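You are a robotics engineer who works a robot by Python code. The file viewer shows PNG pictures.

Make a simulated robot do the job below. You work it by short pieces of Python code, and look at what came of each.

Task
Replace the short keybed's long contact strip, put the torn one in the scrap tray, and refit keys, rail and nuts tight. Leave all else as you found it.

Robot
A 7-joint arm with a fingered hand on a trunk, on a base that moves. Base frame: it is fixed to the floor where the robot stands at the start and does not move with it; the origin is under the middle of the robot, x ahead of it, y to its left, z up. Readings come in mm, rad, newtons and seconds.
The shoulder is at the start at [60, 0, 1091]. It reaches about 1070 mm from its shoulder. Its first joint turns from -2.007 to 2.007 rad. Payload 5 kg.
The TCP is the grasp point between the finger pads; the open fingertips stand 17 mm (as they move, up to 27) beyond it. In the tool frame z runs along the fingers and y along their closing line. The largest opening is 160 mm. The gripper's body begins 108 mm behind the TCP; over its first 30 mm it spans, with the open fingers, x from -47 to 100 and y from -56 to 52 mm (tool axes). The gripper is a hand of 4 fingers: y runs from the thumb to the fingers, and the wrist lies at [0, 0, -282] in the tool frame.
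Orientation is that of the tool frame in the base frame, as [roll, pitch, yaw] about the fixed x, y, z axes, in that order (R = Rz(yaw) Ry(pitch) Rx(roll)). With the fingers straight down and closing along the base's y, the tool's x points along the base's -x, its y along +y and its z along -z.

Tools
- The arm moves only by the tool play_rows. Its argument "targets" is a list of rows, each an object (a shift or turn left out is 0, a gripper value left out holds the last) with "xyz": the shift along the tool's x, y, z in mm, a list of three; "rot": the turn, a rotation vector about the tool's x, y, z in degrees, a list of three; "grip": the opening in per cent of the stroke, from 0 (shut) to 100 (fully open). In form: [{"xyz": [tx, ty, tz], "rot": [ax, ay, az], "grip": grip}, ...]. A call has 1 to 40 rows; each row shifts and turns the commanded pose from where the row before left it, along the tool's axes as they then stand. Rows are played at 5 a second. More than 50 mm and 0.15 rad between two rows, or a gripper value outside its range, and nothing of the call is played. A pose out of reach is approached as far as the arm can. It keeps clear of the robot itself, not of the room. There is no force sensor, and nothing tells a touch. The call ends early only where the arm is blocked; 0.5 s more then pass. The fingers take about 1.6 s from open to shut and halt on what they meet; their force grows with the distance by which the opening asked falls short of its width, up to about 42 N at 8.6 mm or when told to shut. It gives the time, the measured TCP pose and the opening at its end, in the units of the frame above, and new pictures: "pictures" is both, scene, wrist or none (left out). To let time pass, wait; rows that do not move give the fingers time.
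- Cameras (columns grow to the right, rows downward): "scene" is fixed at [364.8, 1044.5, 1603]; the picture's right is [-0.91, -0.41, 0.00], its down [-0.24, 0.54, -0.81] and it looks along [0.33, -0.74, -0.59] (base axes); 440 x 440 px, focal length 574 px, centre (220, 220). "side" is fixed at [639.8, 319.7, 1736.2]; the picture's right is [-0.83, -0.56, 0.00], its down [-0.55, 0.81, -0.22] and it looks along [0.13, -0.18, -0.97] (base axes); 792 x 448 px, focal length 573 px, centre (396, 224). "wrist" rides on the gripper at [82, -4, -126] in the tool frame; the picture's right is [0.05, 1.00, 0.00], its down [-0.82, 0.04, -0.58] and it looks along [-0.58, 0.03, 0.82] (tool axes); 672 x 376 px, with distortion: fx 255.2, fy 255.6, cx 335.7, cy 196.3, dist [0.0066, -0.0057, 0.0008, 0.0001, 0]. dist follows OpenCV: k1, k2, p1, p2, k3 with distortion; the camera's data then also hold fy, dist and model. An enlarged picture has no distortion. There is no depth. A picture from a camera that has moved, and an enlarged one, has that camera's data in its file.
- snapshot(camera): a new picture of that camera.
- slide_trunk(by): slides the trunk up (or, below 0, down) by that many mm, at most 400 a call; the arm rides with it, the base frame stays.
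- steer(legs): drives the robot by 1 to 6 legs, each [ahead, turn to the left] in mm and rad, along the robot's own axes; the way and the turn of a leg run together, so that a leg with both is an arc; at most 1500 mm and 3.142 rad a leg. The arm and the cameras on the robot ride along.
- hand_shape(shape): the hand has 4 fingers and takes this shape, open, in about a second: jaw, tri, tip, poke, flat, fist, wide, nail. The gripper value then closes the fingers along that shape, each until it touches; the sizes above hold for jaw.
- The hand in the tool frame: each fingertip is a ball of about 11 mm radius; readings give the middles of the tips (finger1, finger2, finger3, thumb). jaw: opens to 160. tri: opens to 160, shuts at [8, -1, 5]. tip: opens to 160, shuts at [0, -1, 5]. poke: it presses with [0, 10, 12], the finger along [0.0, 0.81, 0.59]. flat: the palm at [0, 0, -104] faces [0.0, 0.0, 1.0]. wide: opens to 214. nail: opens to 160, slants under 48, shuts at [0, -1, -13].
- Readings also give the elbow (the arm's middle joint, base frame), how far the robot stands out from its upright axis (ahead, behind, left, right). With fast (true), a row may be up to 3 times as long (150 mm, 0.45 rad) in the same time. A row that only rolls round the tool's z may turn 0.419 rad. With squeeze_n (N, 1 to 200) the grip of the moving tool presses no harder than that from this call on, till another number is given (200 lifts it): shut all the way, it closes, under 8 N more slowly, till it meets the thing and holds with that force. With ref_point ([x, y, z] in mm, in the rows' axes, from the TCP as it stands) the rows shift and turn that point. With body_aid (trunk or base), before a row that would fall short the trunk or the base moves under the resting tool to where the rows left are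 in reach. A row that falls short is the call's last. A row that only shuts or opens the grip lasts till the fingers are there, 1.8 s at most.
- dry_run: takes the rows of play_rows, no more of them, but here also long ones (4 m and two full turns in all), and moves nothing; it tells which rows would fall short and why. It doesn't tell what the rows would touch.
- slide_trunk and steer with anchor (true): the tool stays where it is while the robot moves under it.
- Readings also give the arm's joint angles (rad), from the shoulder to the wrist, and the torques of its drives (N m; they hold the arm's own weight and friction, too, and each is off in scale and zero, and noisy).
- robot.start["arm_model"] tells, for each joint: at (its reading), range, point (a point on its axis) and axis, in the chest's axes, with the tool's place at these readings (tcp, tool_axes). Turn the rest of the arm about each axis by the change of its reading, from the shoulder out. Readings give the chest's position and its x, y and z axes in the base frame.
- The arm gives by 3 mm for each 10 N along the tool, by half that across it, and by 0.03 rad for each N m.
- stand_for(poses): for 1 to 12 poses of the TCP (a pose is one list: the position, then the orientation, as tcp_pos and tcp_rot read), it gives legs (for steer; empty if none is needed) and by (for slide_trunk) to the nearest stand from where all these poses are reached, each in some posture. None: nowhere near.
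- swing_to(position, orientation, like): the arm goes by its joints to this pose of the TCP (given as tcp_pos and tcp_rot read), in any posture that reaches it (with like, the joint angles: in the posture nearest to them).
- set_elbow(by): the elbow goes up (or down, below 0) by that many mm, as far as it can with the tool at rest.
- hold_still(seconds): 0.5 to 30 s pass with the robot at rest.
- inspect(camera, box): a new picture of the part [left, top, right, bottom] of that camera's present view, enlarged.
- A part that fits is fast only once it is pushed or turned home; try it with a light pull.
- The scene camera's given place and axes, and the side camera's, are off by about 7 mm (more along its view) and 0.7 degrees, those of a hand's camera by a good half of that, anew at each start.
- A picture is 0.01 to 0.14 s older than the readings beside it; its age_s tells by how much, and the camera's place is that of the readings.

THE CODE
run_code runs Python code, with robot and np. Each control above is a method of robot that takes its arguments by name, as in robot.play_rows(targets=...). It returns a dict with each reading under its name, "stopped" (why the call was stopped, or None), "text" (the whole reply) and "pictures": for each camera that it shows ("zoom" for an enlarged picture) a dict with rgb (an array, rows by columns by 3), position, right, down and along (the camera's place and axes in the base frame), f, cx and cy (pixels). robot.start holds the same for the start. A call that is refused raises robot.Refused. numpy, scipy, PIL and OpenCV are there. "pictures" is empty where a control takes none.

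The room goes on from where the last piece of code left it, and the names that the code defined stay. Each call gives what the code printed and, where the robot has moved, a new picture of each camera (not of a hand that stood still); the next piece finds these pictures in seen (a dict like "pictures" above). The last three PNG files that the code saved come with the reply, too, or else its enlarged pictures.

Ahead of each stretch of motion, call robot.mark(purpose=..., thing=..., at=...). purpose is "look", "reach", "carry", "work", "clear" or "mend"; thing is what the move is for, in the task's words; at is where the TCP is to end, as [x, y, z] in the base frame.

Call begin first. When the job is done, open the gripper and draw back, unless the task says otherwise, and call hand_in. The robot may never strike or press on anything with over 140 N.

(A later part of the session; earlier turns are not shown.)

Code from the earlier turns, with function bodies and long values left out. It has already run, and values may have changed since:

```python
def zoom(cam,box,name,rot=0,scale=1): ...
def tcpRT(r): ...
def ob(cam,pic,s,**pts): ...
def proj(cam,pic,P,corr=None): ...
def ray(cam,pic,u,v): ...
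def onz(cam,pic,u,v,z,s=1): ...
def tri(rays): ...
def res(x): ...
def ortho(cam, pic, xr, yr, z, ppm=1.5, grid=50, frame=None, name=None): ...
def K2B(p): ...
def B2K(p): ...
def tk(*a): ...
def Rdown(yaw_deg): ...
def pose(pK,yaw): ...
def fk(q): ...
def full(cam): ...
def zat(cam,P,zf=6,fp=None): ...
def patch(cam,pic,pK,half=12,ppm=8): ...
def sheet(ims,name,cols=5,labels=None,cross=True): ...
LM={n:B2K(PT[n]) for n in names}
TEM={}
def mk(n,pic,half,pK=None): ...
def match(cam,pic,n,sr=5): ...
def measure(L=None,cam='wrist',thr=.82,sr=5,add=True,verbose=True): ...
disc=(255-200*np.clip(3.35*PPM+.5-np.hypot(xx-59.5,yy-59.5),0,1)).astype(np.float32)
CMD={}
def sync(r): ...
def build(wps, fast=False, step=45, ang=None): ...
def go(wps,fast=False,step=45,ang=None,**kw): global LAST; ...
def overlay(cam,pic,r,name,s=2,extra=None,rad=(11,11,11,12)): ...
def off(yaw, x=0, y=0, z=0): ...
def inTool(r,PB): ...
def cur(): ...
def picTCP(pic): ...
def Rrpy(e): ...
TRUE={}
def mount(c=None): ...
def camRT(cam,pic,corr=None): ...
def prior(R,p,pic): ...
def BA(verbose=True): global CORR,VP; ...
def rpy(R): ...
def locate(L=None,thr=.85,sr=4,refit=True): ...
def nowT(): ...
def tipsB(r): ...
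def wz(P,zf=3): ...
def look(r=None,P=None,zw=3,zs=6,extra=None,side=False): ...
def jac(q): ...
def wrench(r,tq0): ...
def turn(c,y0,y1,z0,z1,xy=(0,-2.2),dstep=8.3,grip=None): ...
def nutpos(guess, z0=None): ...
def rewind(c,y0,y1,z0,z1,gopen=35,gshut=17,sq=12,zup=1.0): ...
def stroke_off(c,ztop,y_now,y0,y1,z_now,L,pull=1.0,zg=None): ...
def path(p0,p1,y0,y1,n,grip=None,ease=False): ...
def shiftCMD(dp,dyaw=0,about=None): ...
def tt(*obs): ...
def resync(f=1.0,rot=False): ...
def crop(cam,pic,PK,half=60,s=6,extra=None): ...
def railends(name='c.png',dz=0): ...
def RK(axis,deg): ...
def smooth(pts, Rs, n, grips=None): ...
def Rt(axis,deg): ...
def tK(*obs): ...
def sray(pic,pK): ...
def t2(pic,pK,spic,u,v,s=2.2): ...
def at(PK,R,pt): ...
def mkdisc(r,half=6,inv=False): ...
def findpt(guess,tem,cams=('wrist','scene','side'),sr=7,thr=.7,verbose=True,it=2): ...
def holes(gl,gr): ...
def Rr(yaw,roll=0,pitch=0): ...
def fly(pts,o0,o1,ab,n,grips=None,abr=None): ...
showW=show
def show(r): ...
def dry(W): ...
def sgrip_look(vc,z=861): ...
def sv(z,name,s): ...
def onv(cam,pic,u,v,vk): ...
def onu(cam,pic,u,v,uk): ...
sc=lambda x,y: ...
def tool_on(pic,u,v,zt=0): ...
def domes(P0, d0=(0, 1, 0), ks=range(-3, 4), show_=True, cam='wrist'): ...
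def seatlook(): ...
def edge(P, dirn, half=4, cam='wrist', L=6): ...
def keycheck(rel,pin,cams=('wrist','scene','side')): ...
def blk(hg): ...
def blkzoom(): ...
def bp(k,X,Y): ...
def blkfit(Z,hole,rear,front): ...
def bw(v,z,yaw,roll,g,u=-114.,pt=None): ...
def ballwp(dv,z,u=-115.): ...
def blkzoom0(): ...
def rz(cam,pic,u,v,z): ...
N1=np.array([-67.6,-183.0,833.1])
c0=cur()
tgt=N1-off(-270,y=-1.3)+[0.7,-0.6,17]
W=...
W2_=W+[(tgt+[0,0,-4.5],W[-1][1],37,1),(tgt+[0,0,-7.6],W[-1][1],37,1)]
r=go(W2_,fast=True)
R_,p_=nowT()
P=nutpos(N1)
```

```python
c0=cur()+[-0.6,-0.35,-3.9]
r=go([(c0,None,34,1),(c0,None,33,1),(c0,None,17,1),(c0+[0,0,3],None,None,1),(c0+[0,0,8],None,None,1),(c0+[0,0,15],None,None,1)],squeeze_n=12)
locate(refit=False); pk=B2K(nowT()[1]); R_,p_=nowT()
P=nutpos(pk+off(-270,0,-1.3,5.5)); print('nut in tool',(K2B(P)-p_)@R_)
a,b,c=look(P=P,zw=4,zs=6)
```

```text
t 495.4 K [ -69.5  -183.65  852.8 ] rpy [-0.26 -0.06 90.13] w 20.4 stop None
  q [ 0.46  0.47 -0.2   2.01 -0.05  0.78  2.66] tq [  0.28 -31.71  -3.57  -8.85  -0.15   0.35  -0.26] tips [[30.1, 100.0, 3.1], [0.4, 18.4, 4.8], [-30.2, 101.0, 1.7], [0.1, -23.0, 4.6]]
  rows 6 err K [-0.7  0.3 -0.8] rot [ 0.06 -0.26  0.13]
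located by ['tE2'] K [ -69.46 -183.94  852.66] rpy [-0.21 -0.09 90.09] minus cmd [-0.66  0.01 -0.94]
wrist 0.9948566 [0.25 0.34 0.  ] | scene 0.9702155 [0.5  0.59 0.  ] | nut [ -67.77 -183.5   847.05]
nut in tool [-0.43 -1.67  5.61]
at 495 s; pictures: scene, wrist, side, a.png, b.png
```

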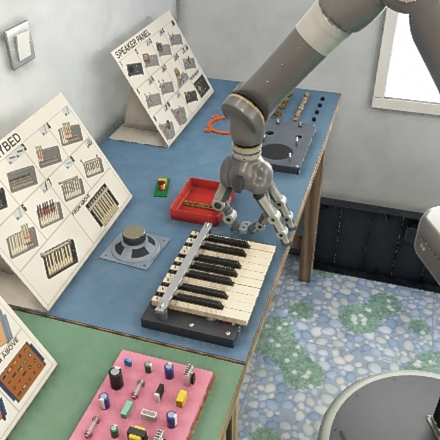

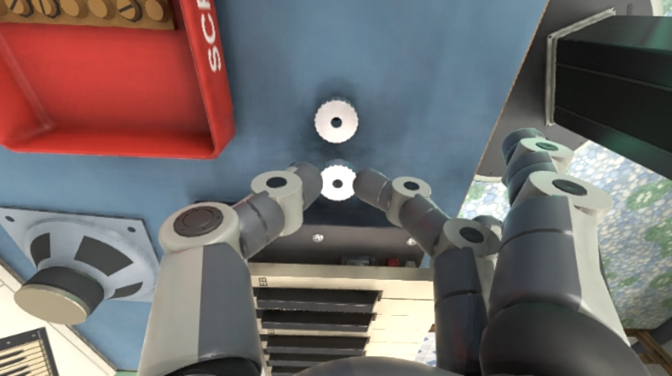

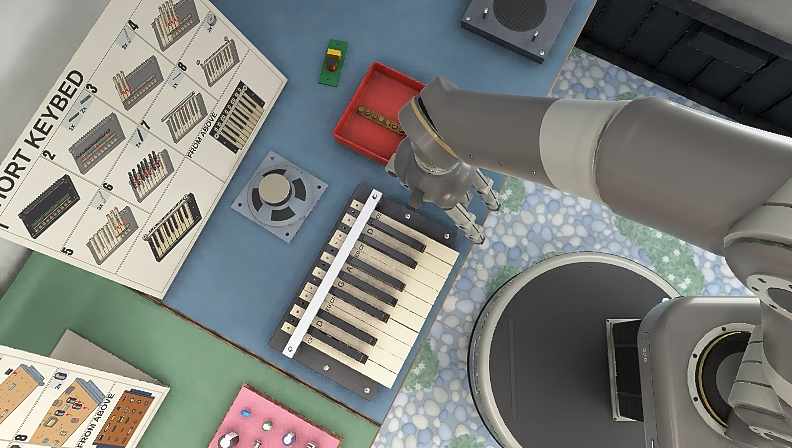

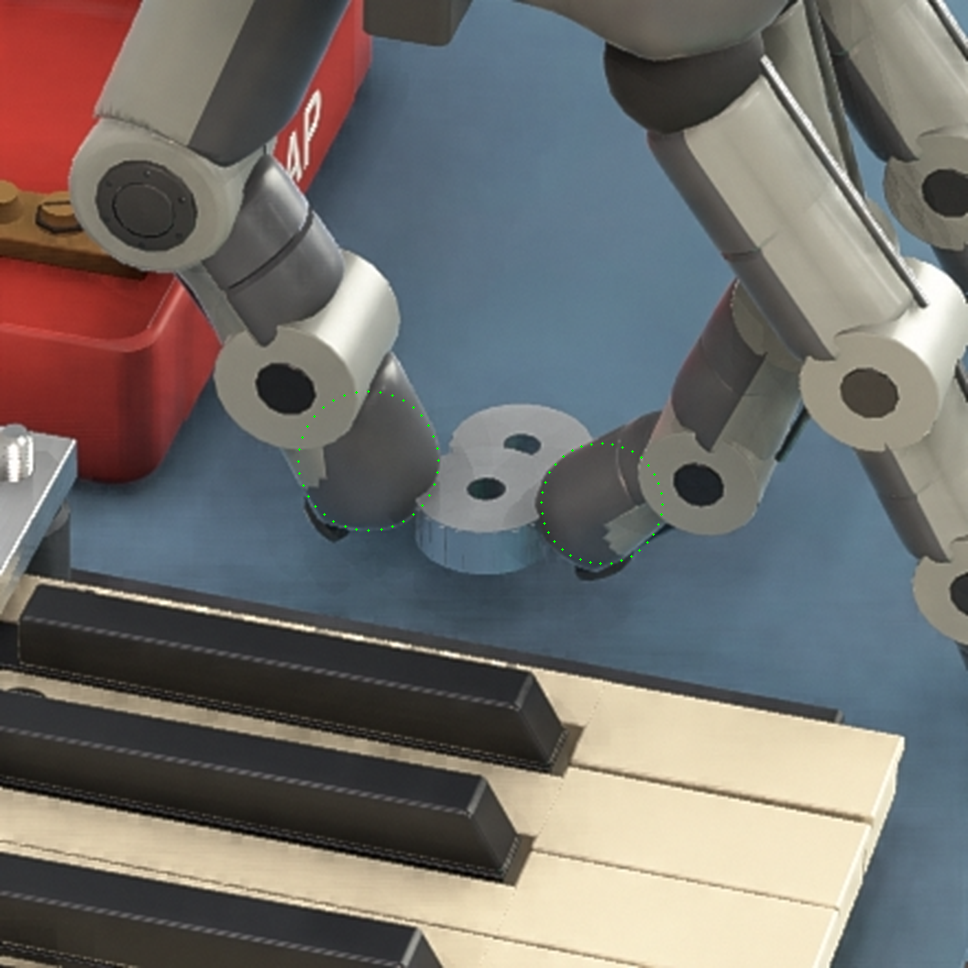

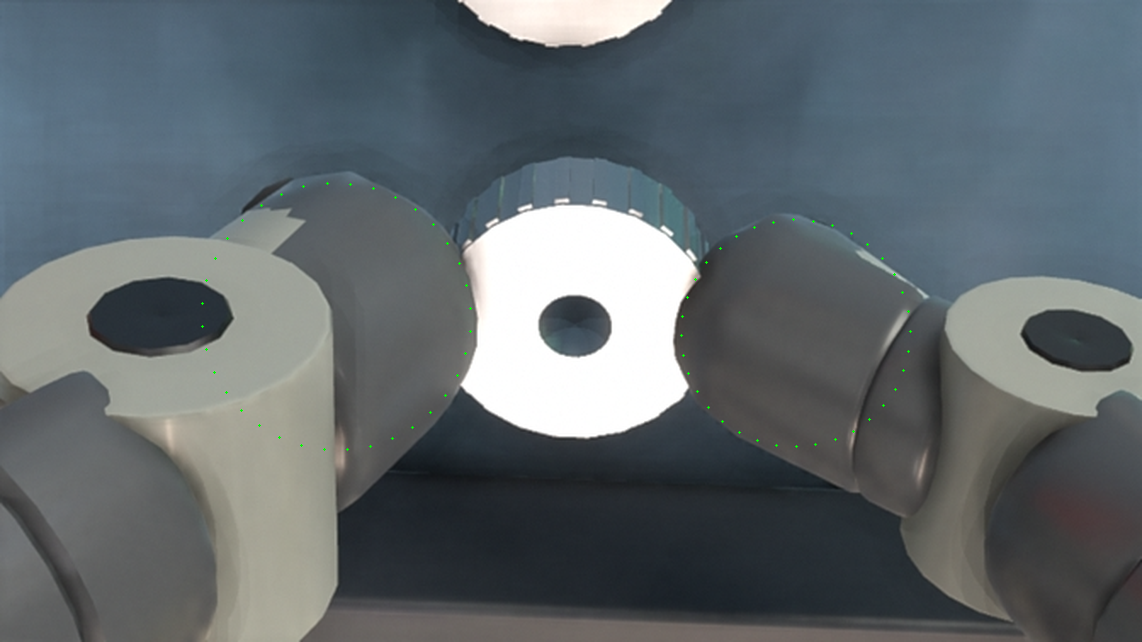

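```python
SR=np.array([-0.35,-132.2]); SL=np.array([-1.05,129.8]); NT=np.array([-0.43,-1.67])
c0=cur(); Y0=68; tgt=np.r_[SR,901.3]-off(Y0,*NT)+[0.6,-0.3,0]
W=fly([c0+[0,0,15],c0+[4,3,46],np.array([-30,-155,910]),tgt+[-3,-2,8],tgt],(-270,0,0),(Y0,0,0),(0.04,0.95),20)
W=[(c0+[0,0,8],None,None,1)]+W
showW(W)
print(robot.dry_run(targets=build(W,fast=True,ang=25)[0])['text'][:300])
```

```text
[ -68.8 -184.   861.6] 8.0 0.0 None
[ -68.5 -183.7  870.7] 9.1 2.5 None
[ -68.1 -183.4  873.9] 3.3 13.5 None
[ -67.5 -183.   878.2] 4.4 15.4 None
[ -66.8 -182.5  883.4] 5.2 17.0 None
[ -65.8 -181.7  889.1] 5.8 18.4 None
[ -63.9 -180.3  894.6] 6.0 19.5 None
[ -60.6 -177.8  899. ] 6.1 20.5 None
[ -55.6 -174.1  902. ] 6.9 21.1 None
[ -49.7 -169.7  904.1] 7.7 21.6 None
[ -43.4 -165.   906. ] 8.0 21.8 None
[ -37.1 -160.3  907.7] 8.1 21.8 None
[ -30.9 -155.5  909. ] 7.9 21.5 None
[ -25.  -150.8  909.6] 7.6 21.0 None
[ -19.3 -146.3  909.6] 7.2 20.3 None
[ -14.2 -142.2  909.3] 6.6 19.3 None
[  -9.9 -138.7  908.3] 5.6 18.1 None
[  -6.5 -136.1  906.7] 4.6 16.7 None
[  -4.1 -134.3  904.5] 3.7 15.0 None
[  -2.5 -133.   902.6] 2.8 13.1 None
[  -1.5 -132.3  901.3] 1.8 0.0 None
every row is in reach
fingertips at the last pose, as now bent (base frame): [[697.0, 137.0, 897.0], [784.0, 144.0, 896.0], [712.0, 195.0, 899.0], [824.0, 133.0, 897.0]]
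at 495 s; pictures: scene, wrist, side
```

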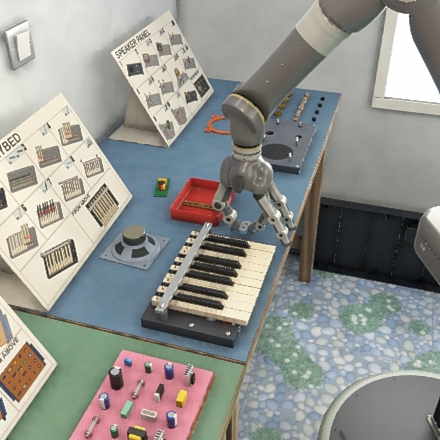

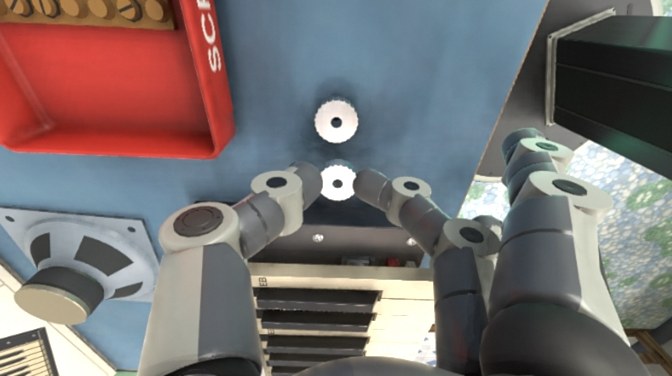

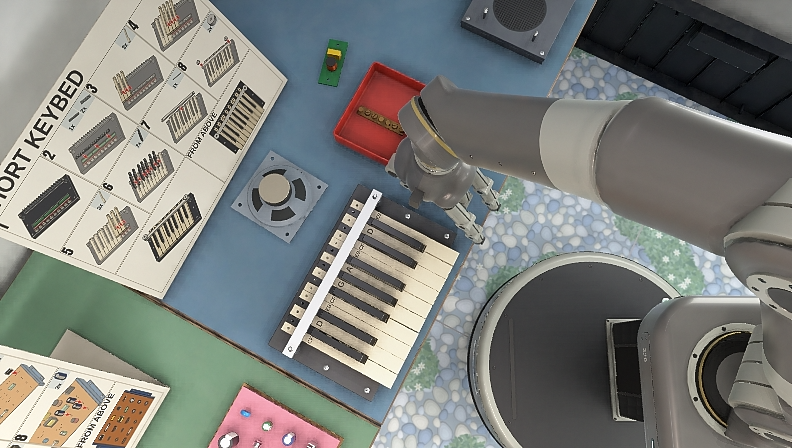

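```python
robot.mark(purpose='carry',thing='right nut',at=K2B(np.r_[SR,895.]).tolist())
r=go(W,fast=True,ang=25)
locate(refit=False); pk=B2K(nowT()[1]); R_,p_=nowT()
P=nutpos(pk+off(Y0,*NT,5.6)); print('nut in tool',(K2B(P)-p_)@R_,'nut minus stud',P[:2]-SR)
a,b,c=look(P=P-[0,0,8],zw=4,zs=6)
```

```text
t 500.0 K [  -1.59 -131.7   901.2 ] rpy [ 0.03  0.   67.96] w 20.8 stop None
  q [ 1.21  0.71  0.94  1.78 -1.    1.18 -2.6 ] tq [  0.69 -32.13   3.55  -8.83   0.     0.31  -0.26] tips [[30.1, 100.0, 3.1], [0.4, 18.4, 4.8], [-30.2, 101.0, 1.7], [0.1, -23.0, 4.6]]
  rows 21 err K [-0.13  0.57 -0.1 ] rot [ 0.01  0.03 -0.04]
located by ['kFR', 'tE', 'tB'] K [  -2.24 -131.15  900.84] rpy [ 0.08 -0.01 67.89] minus cmd [-0.78  1.12 -0.46]
wrist 0.99104035 [-0.21 -0.12  0.  ] | scene 0.9365384 [ 0.01 -0.68  0.  ] | nut [  -0.72 -131.65  895.53]
nut in tool [-0.1  -1.6   5.31] nut minus stud [-0.37  0.55]
at 500 s; pictures: scene, wrist, side, a.png, b.png
```

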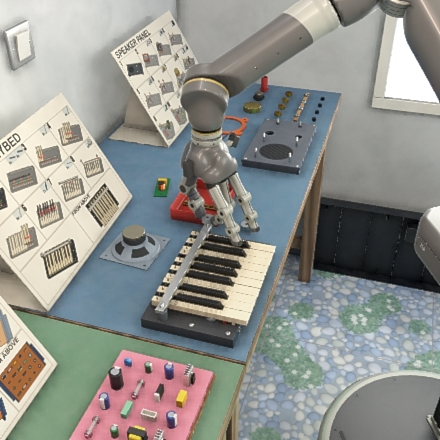

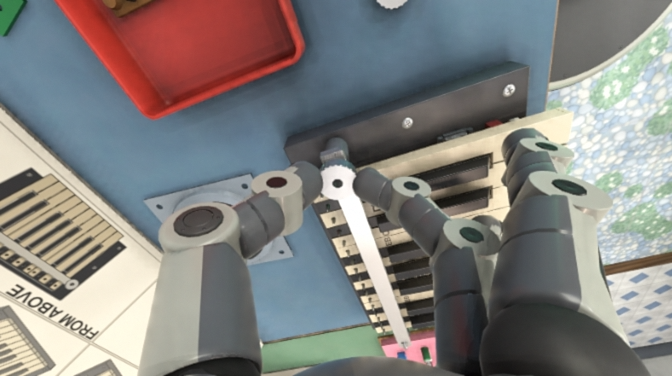

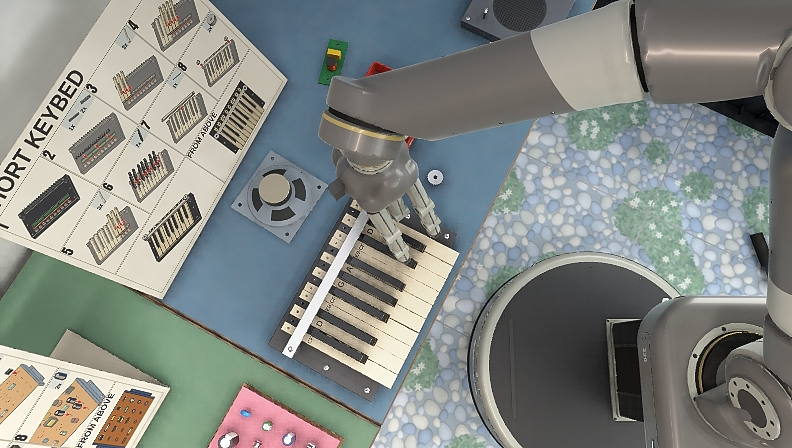

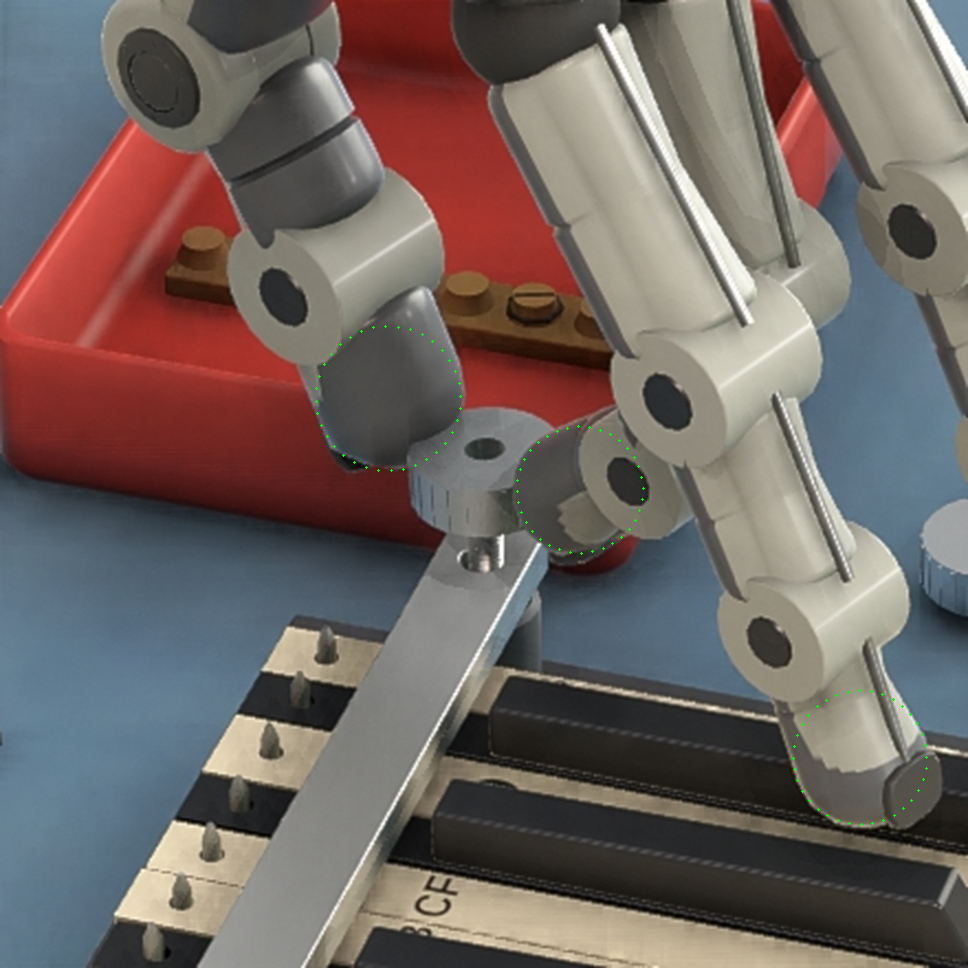

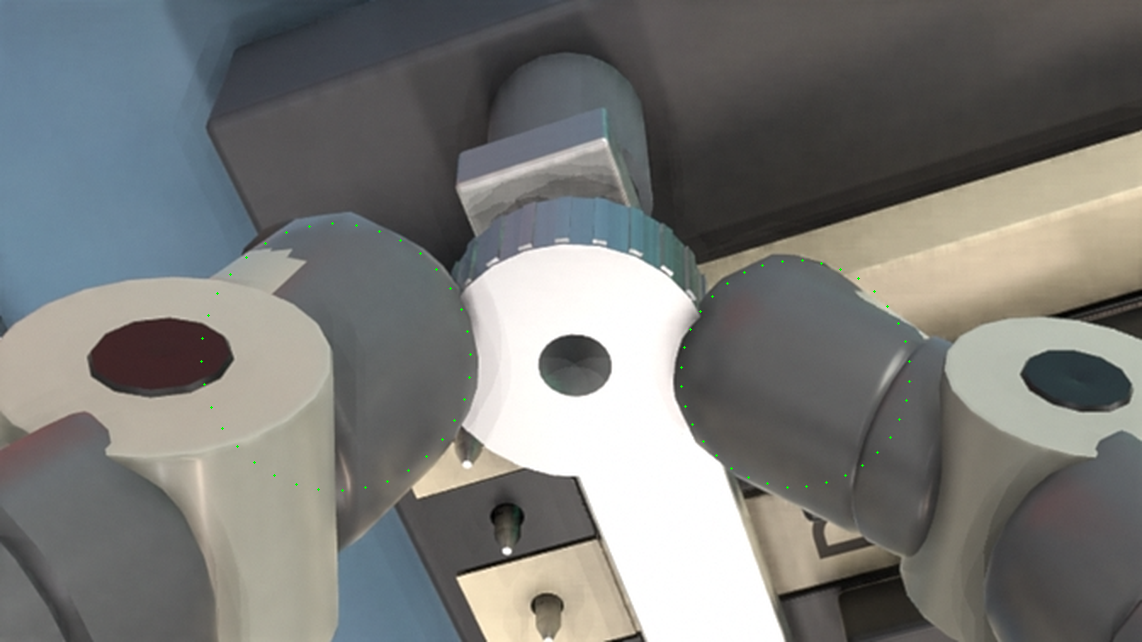

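```python
c0=cur()+[0.35,-0.5,0]
r=go([(c0+[0,0,-2],None,None,1),(c0+[0,0,-4.5],None,None,1),(c0+[0,0,-6.8],None,None,1)])
locate(refit=False); pk=B2K(nowT()[1]); R_,p_=nowT()
P=nutpos(pk+off(Y0,-0.2,-1.6,5.3)); print('nut in tool',(K2B(P)-p_)@R_,'nut minus stud',P[:2]-SR)
a,b,c=look(P=P-[0,0,8],zw=4,zs=6)
```

```text
t 500.7 K [  -1.96 -132.36  894.8 ] rpy [-0.21 -0.17 67.73] w 19.9 stop None
  q [ 1.21  0.72  0.93  1.78 -1.    1.17 -2.6 ] tq [  1.04 -30.15   2.13  -8.07  -0.17   0.25  -0.25] tips [[30.1, 100.0, 3.1], [0.1, 18.6, 6.0], [-30.2, 101.0, 1.7], [0.1, -23.0, 4.6]]
  rows 3 err K [-0.85  0.41  0.3 ] rot [ 0.08 -0.26 -0.27]
located by ['nutR', 'tE', 'tB'] K [  -1.89 -132.81  895.84] rpy [-0.08 -0.17 67.74] minus cmd [-0.78 -0.04  1.34]
wrist 0.9931612 [-0.4   0.25  0.  ] | scene 0.9675438 [-0.12  1.61  0.  ] | nut [  -0.37 -132.49  889.85]
nut in tool [-0.86 -1.27  5.99] nut minus stud [-0.02 -0.29]
at 501 s; pictures: scene, wrist, side, a.png, b.png
```

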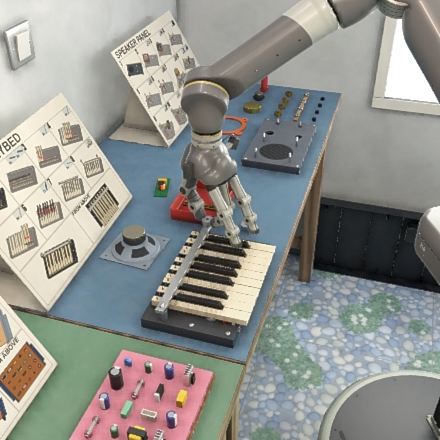

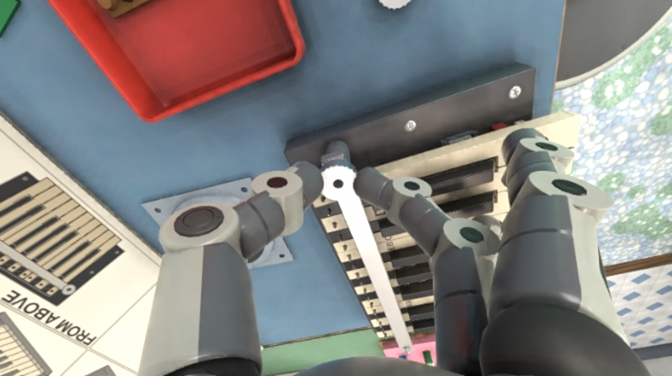

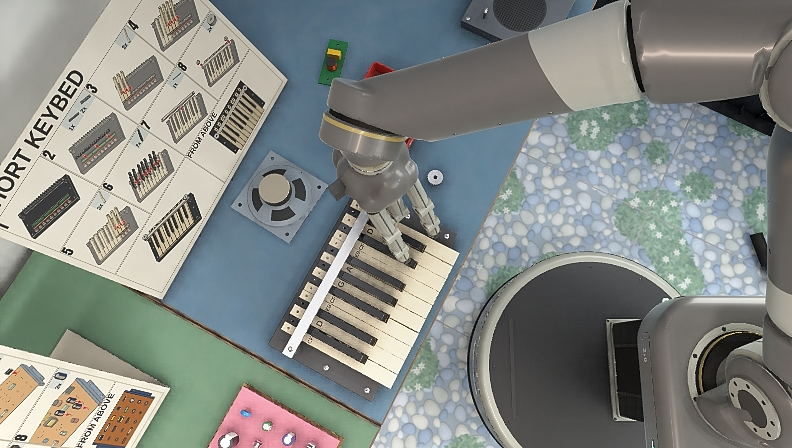

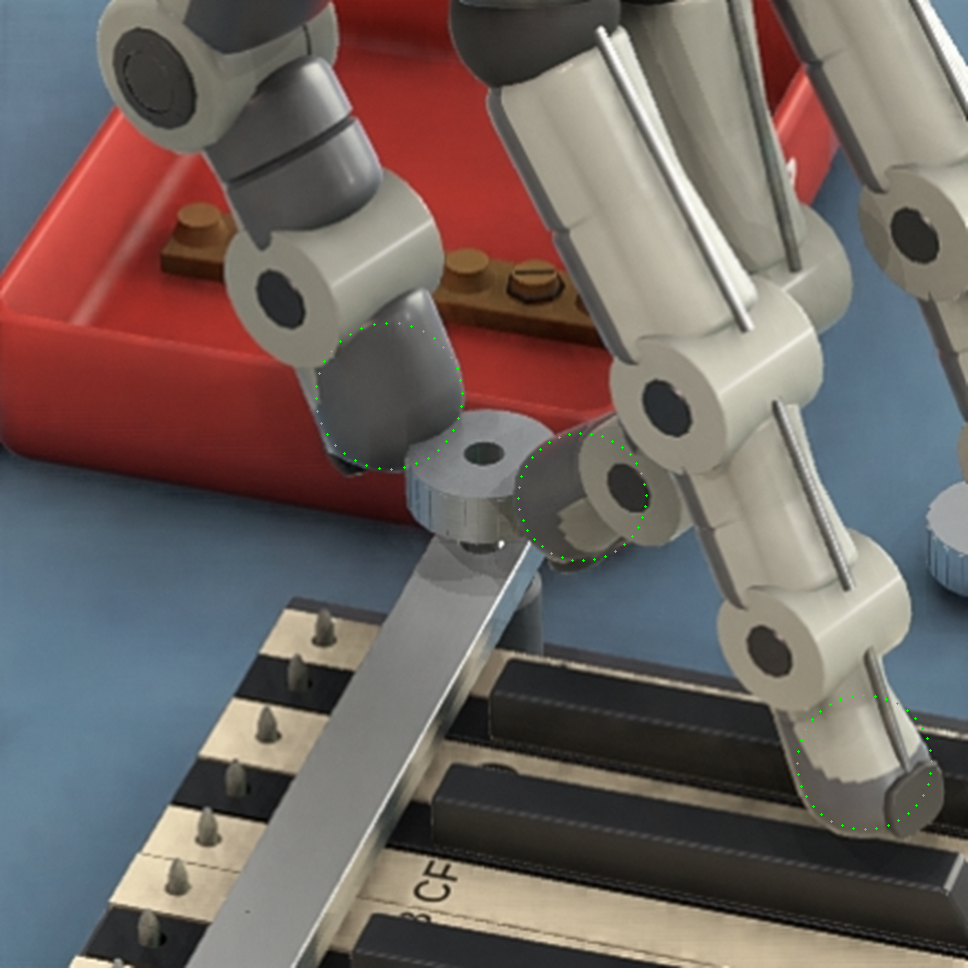

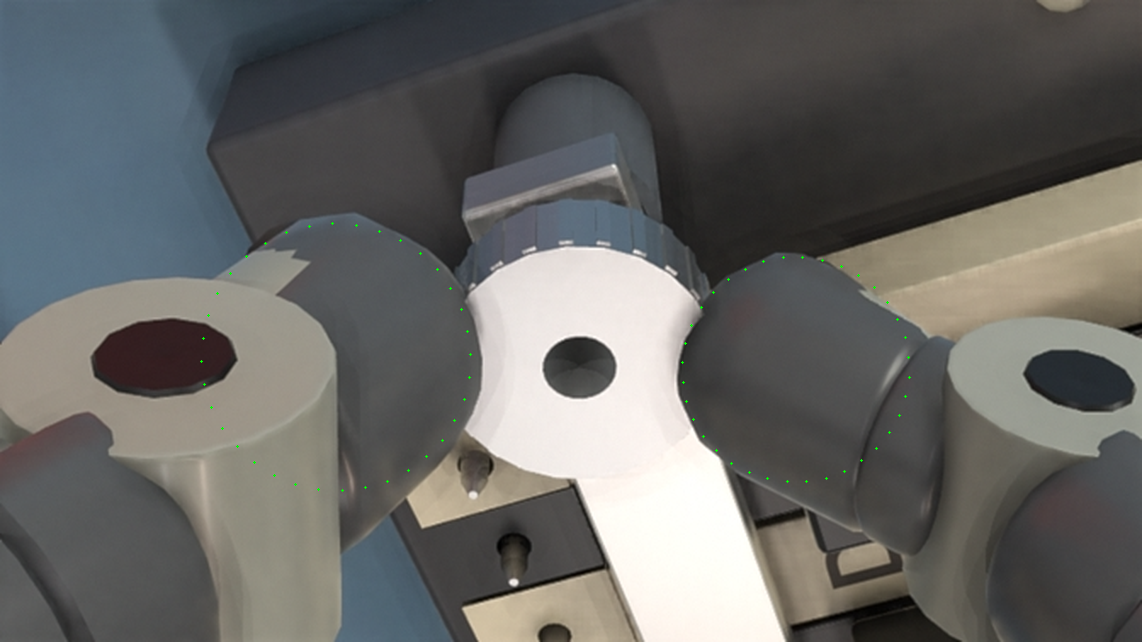

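```python
LOK=[n for n in TEM if not n.startswith('nut')]; print(LOK)
cc=(cur()+off(Y0,*NT))[:2]; z0=cur()[2]; print(cc,z0)
W=turn(cc,Y0,Y0-24,z0,z0-0.2,xy=NT,dstep=12)+turn(cc,Y0-24,-292,z0-0.2,z0-1.3,xy=NT,dstep=20)
print(robot.dry_run(targets=build(W,fast=True)[0])['text'][:200])
robot.mark(purpose='work',thing='right nut',at=K2B(np.r_[SR,893.]).tolist())
r=go(W,fast=True)
locate(LOK,refit=False); R_,p_=nowT()
P=nutpos(np.r_[SR,888.7]); print('nut in tool',(K2B(P)-p_)@R_,'nut minus stud',P[:2]-SR)
a,b,c=look(P=P-[0,0,8],zw=4,zs=6)
```

```text
['scrRR', 'scrRL', 'scrFR', 'scrFL', 'kFL', 'kFR', 'tC', 'tD', 'tE', 'tF', 'tG', 'tA', 'tB', 'tC2', 'tD2', 'tE2', 'g1', 'g2', 'g9']
[   0.6 -133. ] 894.5000000000009
every row is in reach
fingertips at the last pose, as now bent (base frame): [[698.0, 137.0, 889.0], [785.0, 144.0, 886.0], [713.0, 195.0, 890.0], [824.0, 133.0, 888.0]]
t 505.1 K [  -2.33 -132.93  893.9 ] rpy [-0.15 -0.4  67.56] w 20.5 stop None
  q [ 0.22  0.55 -0.39  1.78  0.    1.    3.02] tq [  0.73 -31.1   -4.8   -8.37  -0.25   0.24  -0.24] tips [[30.1, 100.0, 3.1], [-0.7, 17.2, 4.5], [-30.2, 101.0, 1.7], [0.1, -23.0, 4.6]]
  rows 19 err K [-1.22 -0.15  0.7 ] rot [ 0.32 -0.29 -0.44]
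located by ['tE', 'tB'] K [  -1.75 -132.2   893.74] rpy [-0.14 -0.42 67.58] minus cmd [-0.64  0.57  0.54]
wrist 0.9930471 [-0.34  0.35  0.  ] | scene 0.966704 [ 0.33 -0.56  0.  ] | nut [  -0.52 -132.06  889.18]
nut in tool [-0.56 -1.07  4.56] nut minus stud [-0.17  0.14]
at 505 s; pictures: scene, wrist, side, a.png, b.png
```

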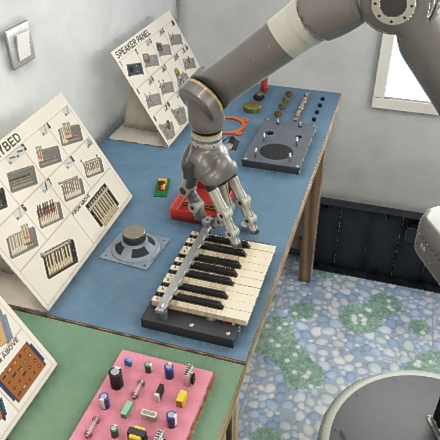

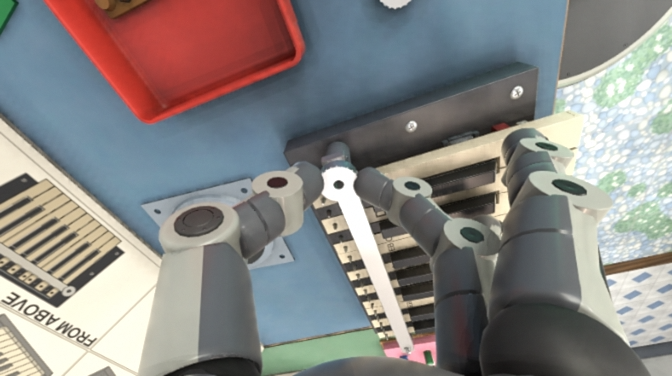

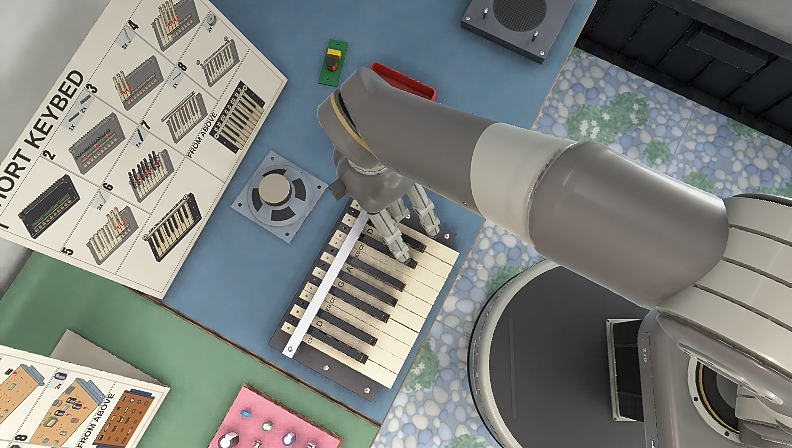

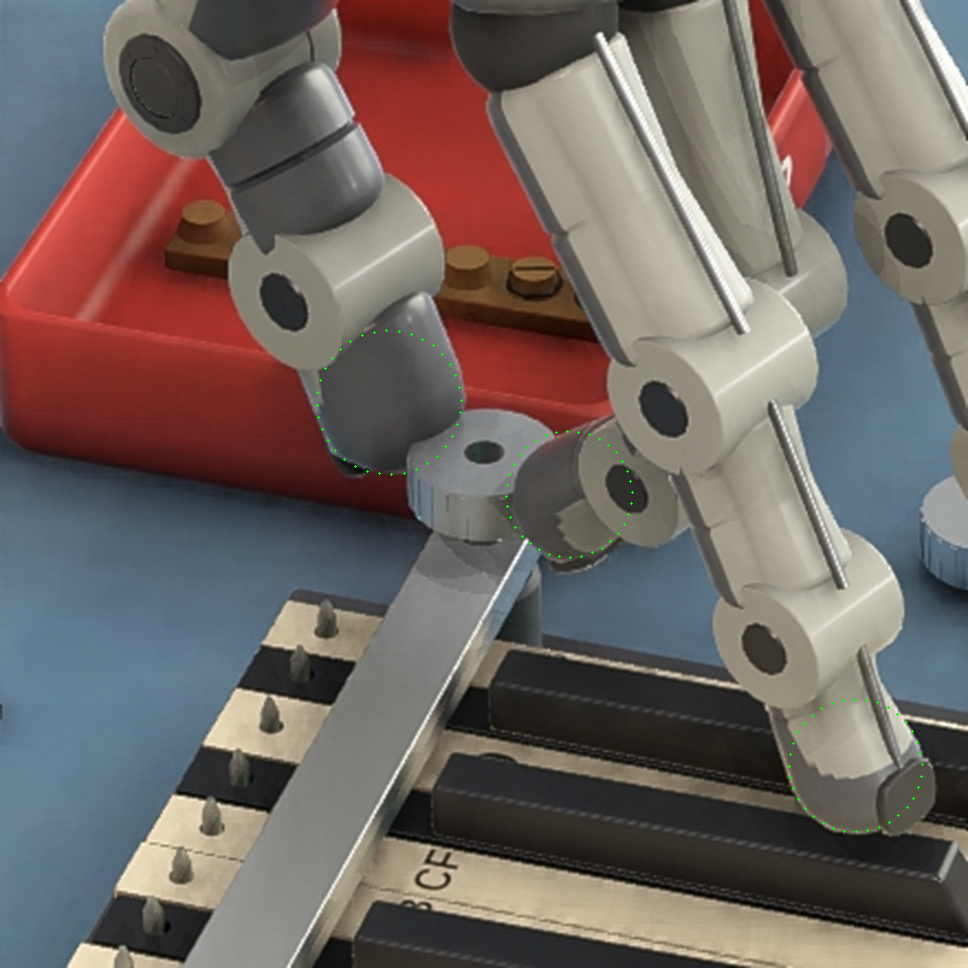

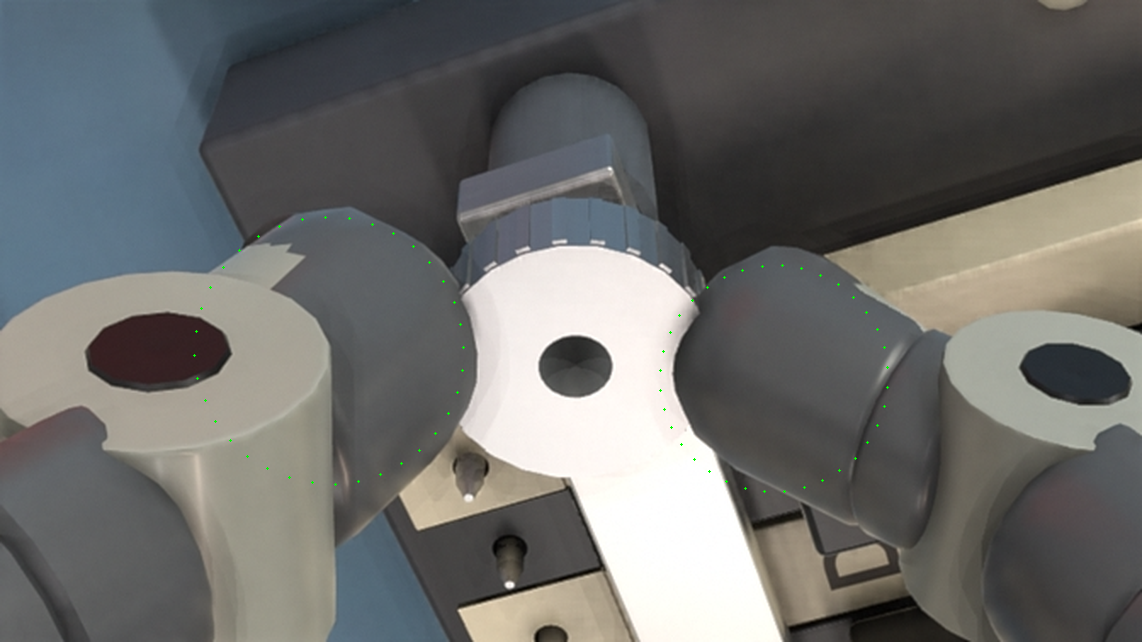

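```python
def nutz(S,zg):
    G=np.r_[S,zg]; LM['_n']=G.copy(); TEM['_n']=(disc,6); pic=zat('scene',K2B(G),6)
    sc,d=match('scene',pic,'_n',5); TEM.pop('_n'); LM.pop('_n')
    if d is None: return None
    P=B2K(tri([ray('scene',pic,*proj('scene',pic,K2B(G+d))),(K2B(G),np.array([0,0,1.]))])); print('nutz',round(sc,2),np.round(P,2)); return P[2]
nutz(SR,889)
ccR=np.array([0.45,-132.7])
def stroke_on(c,ynow,y0,y1,zg,sq=12,dz=1.0,dstep=20):
    rewind(c,ynow,y0,cur()[2],zg,sq=sq)
    return go(turn(c,y0,y1,zg,zg-dz,xy=(0,-1.3),dstep=dstep),fast=True)
r=stroke_on(ccR,-292,68,-292,893.7,dz=0.9)
nutz(SR,888); locate(LOK,refit=False)
a,b,c=look(P=np.r_[SR,880],zw=4,zs=6)
```

```text
nutz 0.97 [  -0.3  -132.18  889.13]
t 510.9 K [  -1.43 -132.12  892.  ] rpy [-0.03 -0.11 68.3 ] w 21.4 stop None
  q [ 1.24  0.76  0.98  1.78 -1.06  1.19 -2.58] tq [  0.52 -32.86   3.97  -8.38   0.1    0.57  -0.28] tips [[30.3, 112.5, -3.7], [0.0, 19.0, 5.4], [-29.5, 113.5, -4.7], [0.3, -21.8, 3.9]]
  rows 19 err K [-0.68  0.09 -1.7 ] rot [ 0.09 -0.07  0.3 ]
t 515.3 K [  -1.79 -132.59  890.7 ] rpy [ 0.15 -0.23 67.96] w 20.5 stop None
  q [ 0.22  0.55 -0.39  1.78 -0.    1.01  3.01] tq [ -0.31 -33.69  -4.14  -9.26  -0.05   0.77  -0.22] tips [[30.6, 105.6, 0.1], [0.0, 19.0, 5.4], [-30.2, 101.5, 2.4], [0.3, -21.8, 3.9]]
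  rows 18 err K [-1.03 -0.37 -2.1 ] rot [ 0.27  0.05 -0.04]
nutz 0.97 [  -0.29 -132.18  888.17]
located by ['tE', 'tB'] K [  -1.13 -132.03  891.36] rpy [ 0.19 -0.23 67.89] minus cmd [-0.38  0.18 -1.44]
at 515 s; pictures: scene, wrist, side, a.png, b.png
```

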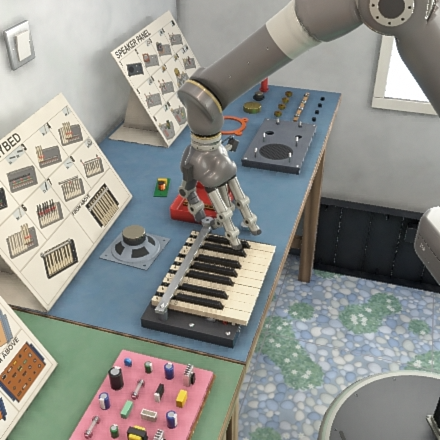

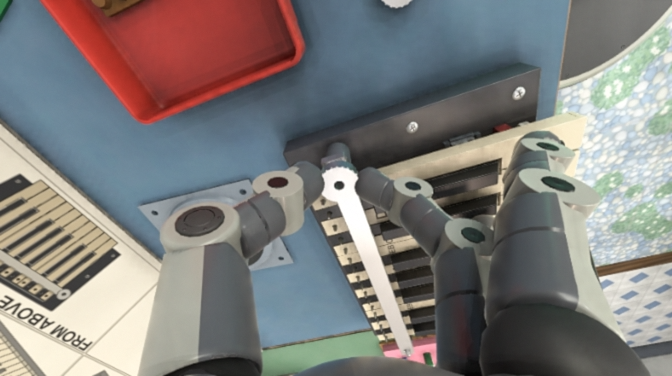

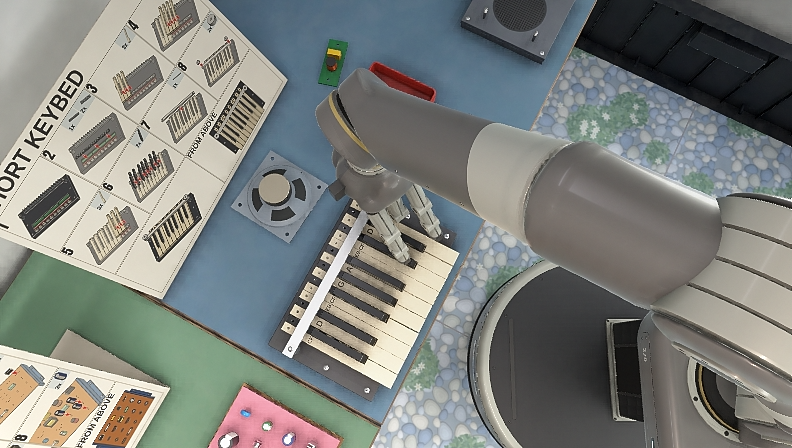

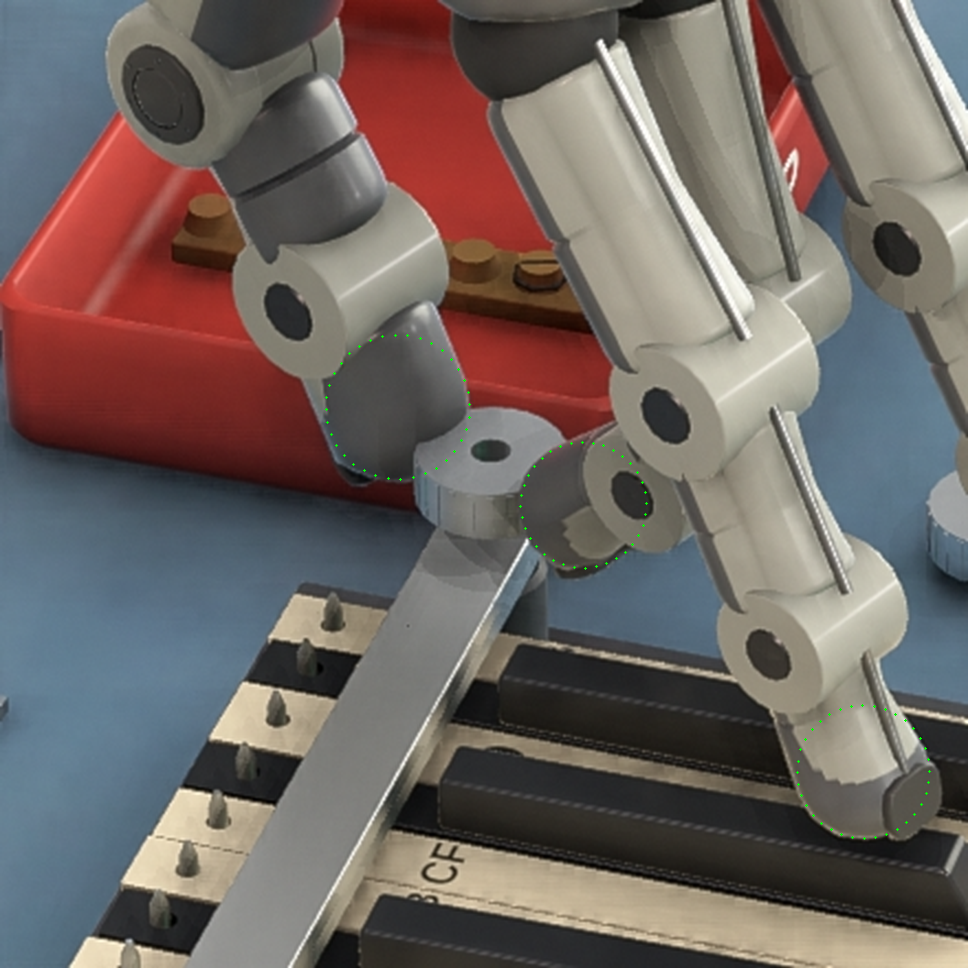

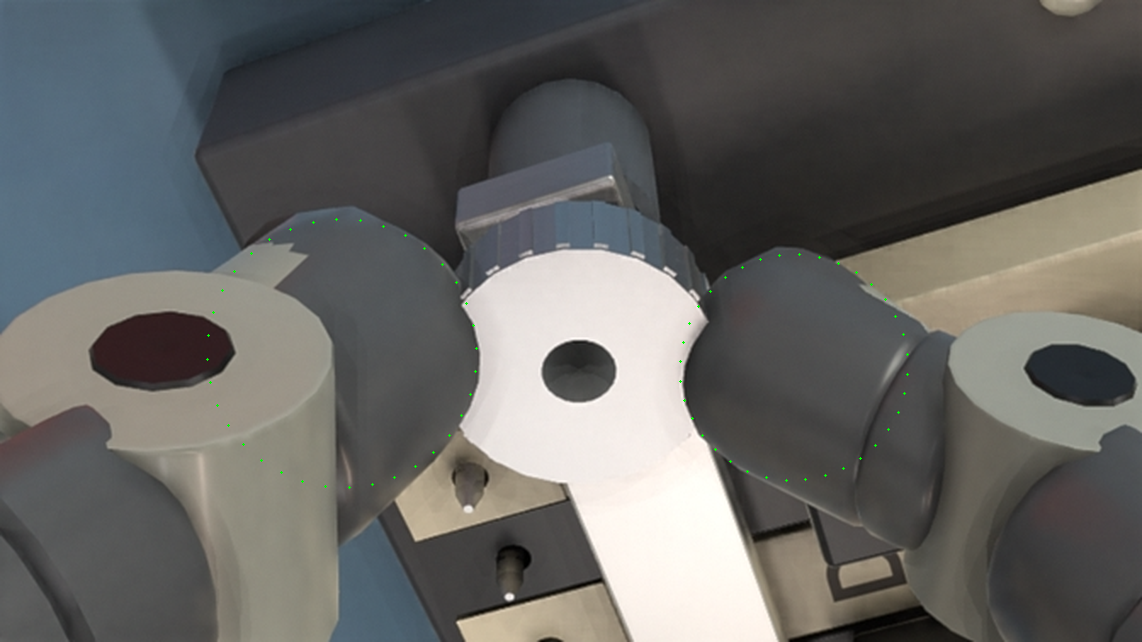

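```python
r=stroke_on(ccR,-292,70,-295,894.4,dz=0.9)
h3=nutz(SR,887.2)
if h3 is not None and h3<887.6 and not r['stopped']:
    r=stroke_on(ccR,-295,70,-295,894.2,dz=0.9)
    h4=nutz(SR,886.2)
locate(LOK,refit=False)
a,b,c=look(P=np.r_[SR,880],zw=4,zs=6)
```

```text
t 521.2 K [  -1.88 -131.67  893.6 ] rpy [-0.15 -0.29 70.08] w 20.9 stop None
  q [ 1.18  0.7   0.89  1.78 -0.96  1.14 -2.65] tq [  0.54 -32.86   3.17  -8.64   0.05   0.39  -0.27] tips [[30.6, 108.8, -2.0], [-0.1, 17.7, 5.7], [-30.4, 109.4, -2.6], [0.0, -23.0, 3.6]]
  rows 20 err K [-1.11  0.59 -0.8 ] rot [ 0.22 -0.24  0.08]
t 525.5 K [  -1.59 -131.7   893.4 ] rpy [-0.03 -0.46 65.04] w 20.9 stop None
  q [ 0.11  0.57 -0.52  1.78  0.09  1.03  2.98] tq [  0.49 -33.91  -5.21 -10.17  -0.07   0.12  -0.15] tips [[30.6, 105.0, 0.7], [0.1, 17.7, 6.1], [-30.0, 96.9, 3.5], [0.1, -22.1, 3.5]]
  rows 19 err K [-0.86  0.45 -0.1 ] rot [ 0.4  -0.22  0.04]
nutz 0.96 [  -0.29 -132.18  887.16]
t 531.4 K [  -1.9  -131.77  893.8 ] rpy [ 0.15 -0.11 69.91] w 21.1 stop None
  q [ 1.13  0.67  0.8   1.78 -0.88  1.11 -2.69] tq [  0.12 -33.29   2.44  -8.99   0.03   0.39  -0.26] tips [[29.4, 110.2, -3.0], [-0.3, 17.9, 5.2], [-30.5, 110.4, -3.2], [0.4, -23.0, 4.1]]
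  rows 20 err K [-1.12  0.49 -0.4 ] rot [ 0.16  0.1  -0.09]
t 535.8 K [  -1.78 -129.87  894.5 ] rpy [ 0.09 -0.17 65.1 ] w 19.7 stop None
  q [ 0.04  0.6  -0.62  1.78  0.15  1.05  2.92] tq [  0.91 -32.86  -5.64  -9.22  -0.06   0.29  -0.26] tips [[30.5, 108.7, -3.0], [-0.5, 17.9, 6.2], [-29.8, 108.6, -2.1], [-0.1, -21.5, 2.6]]
  rows 19 err K [-1.05  2.28  1.2 ] rot [0.19 0.01 0.1 ]
nutz 0.88 [  -0.23 -132.16  886.17]
located by ['tE', 'tB'] K [  -1.41 -130.93  894.9 ] rpy [ 0.07 -0.21 64.99] minus cmd [-0.68  1.22  1.6 ]
at 536 s; pictures: scene, wrist, side, a.png, b.png
```

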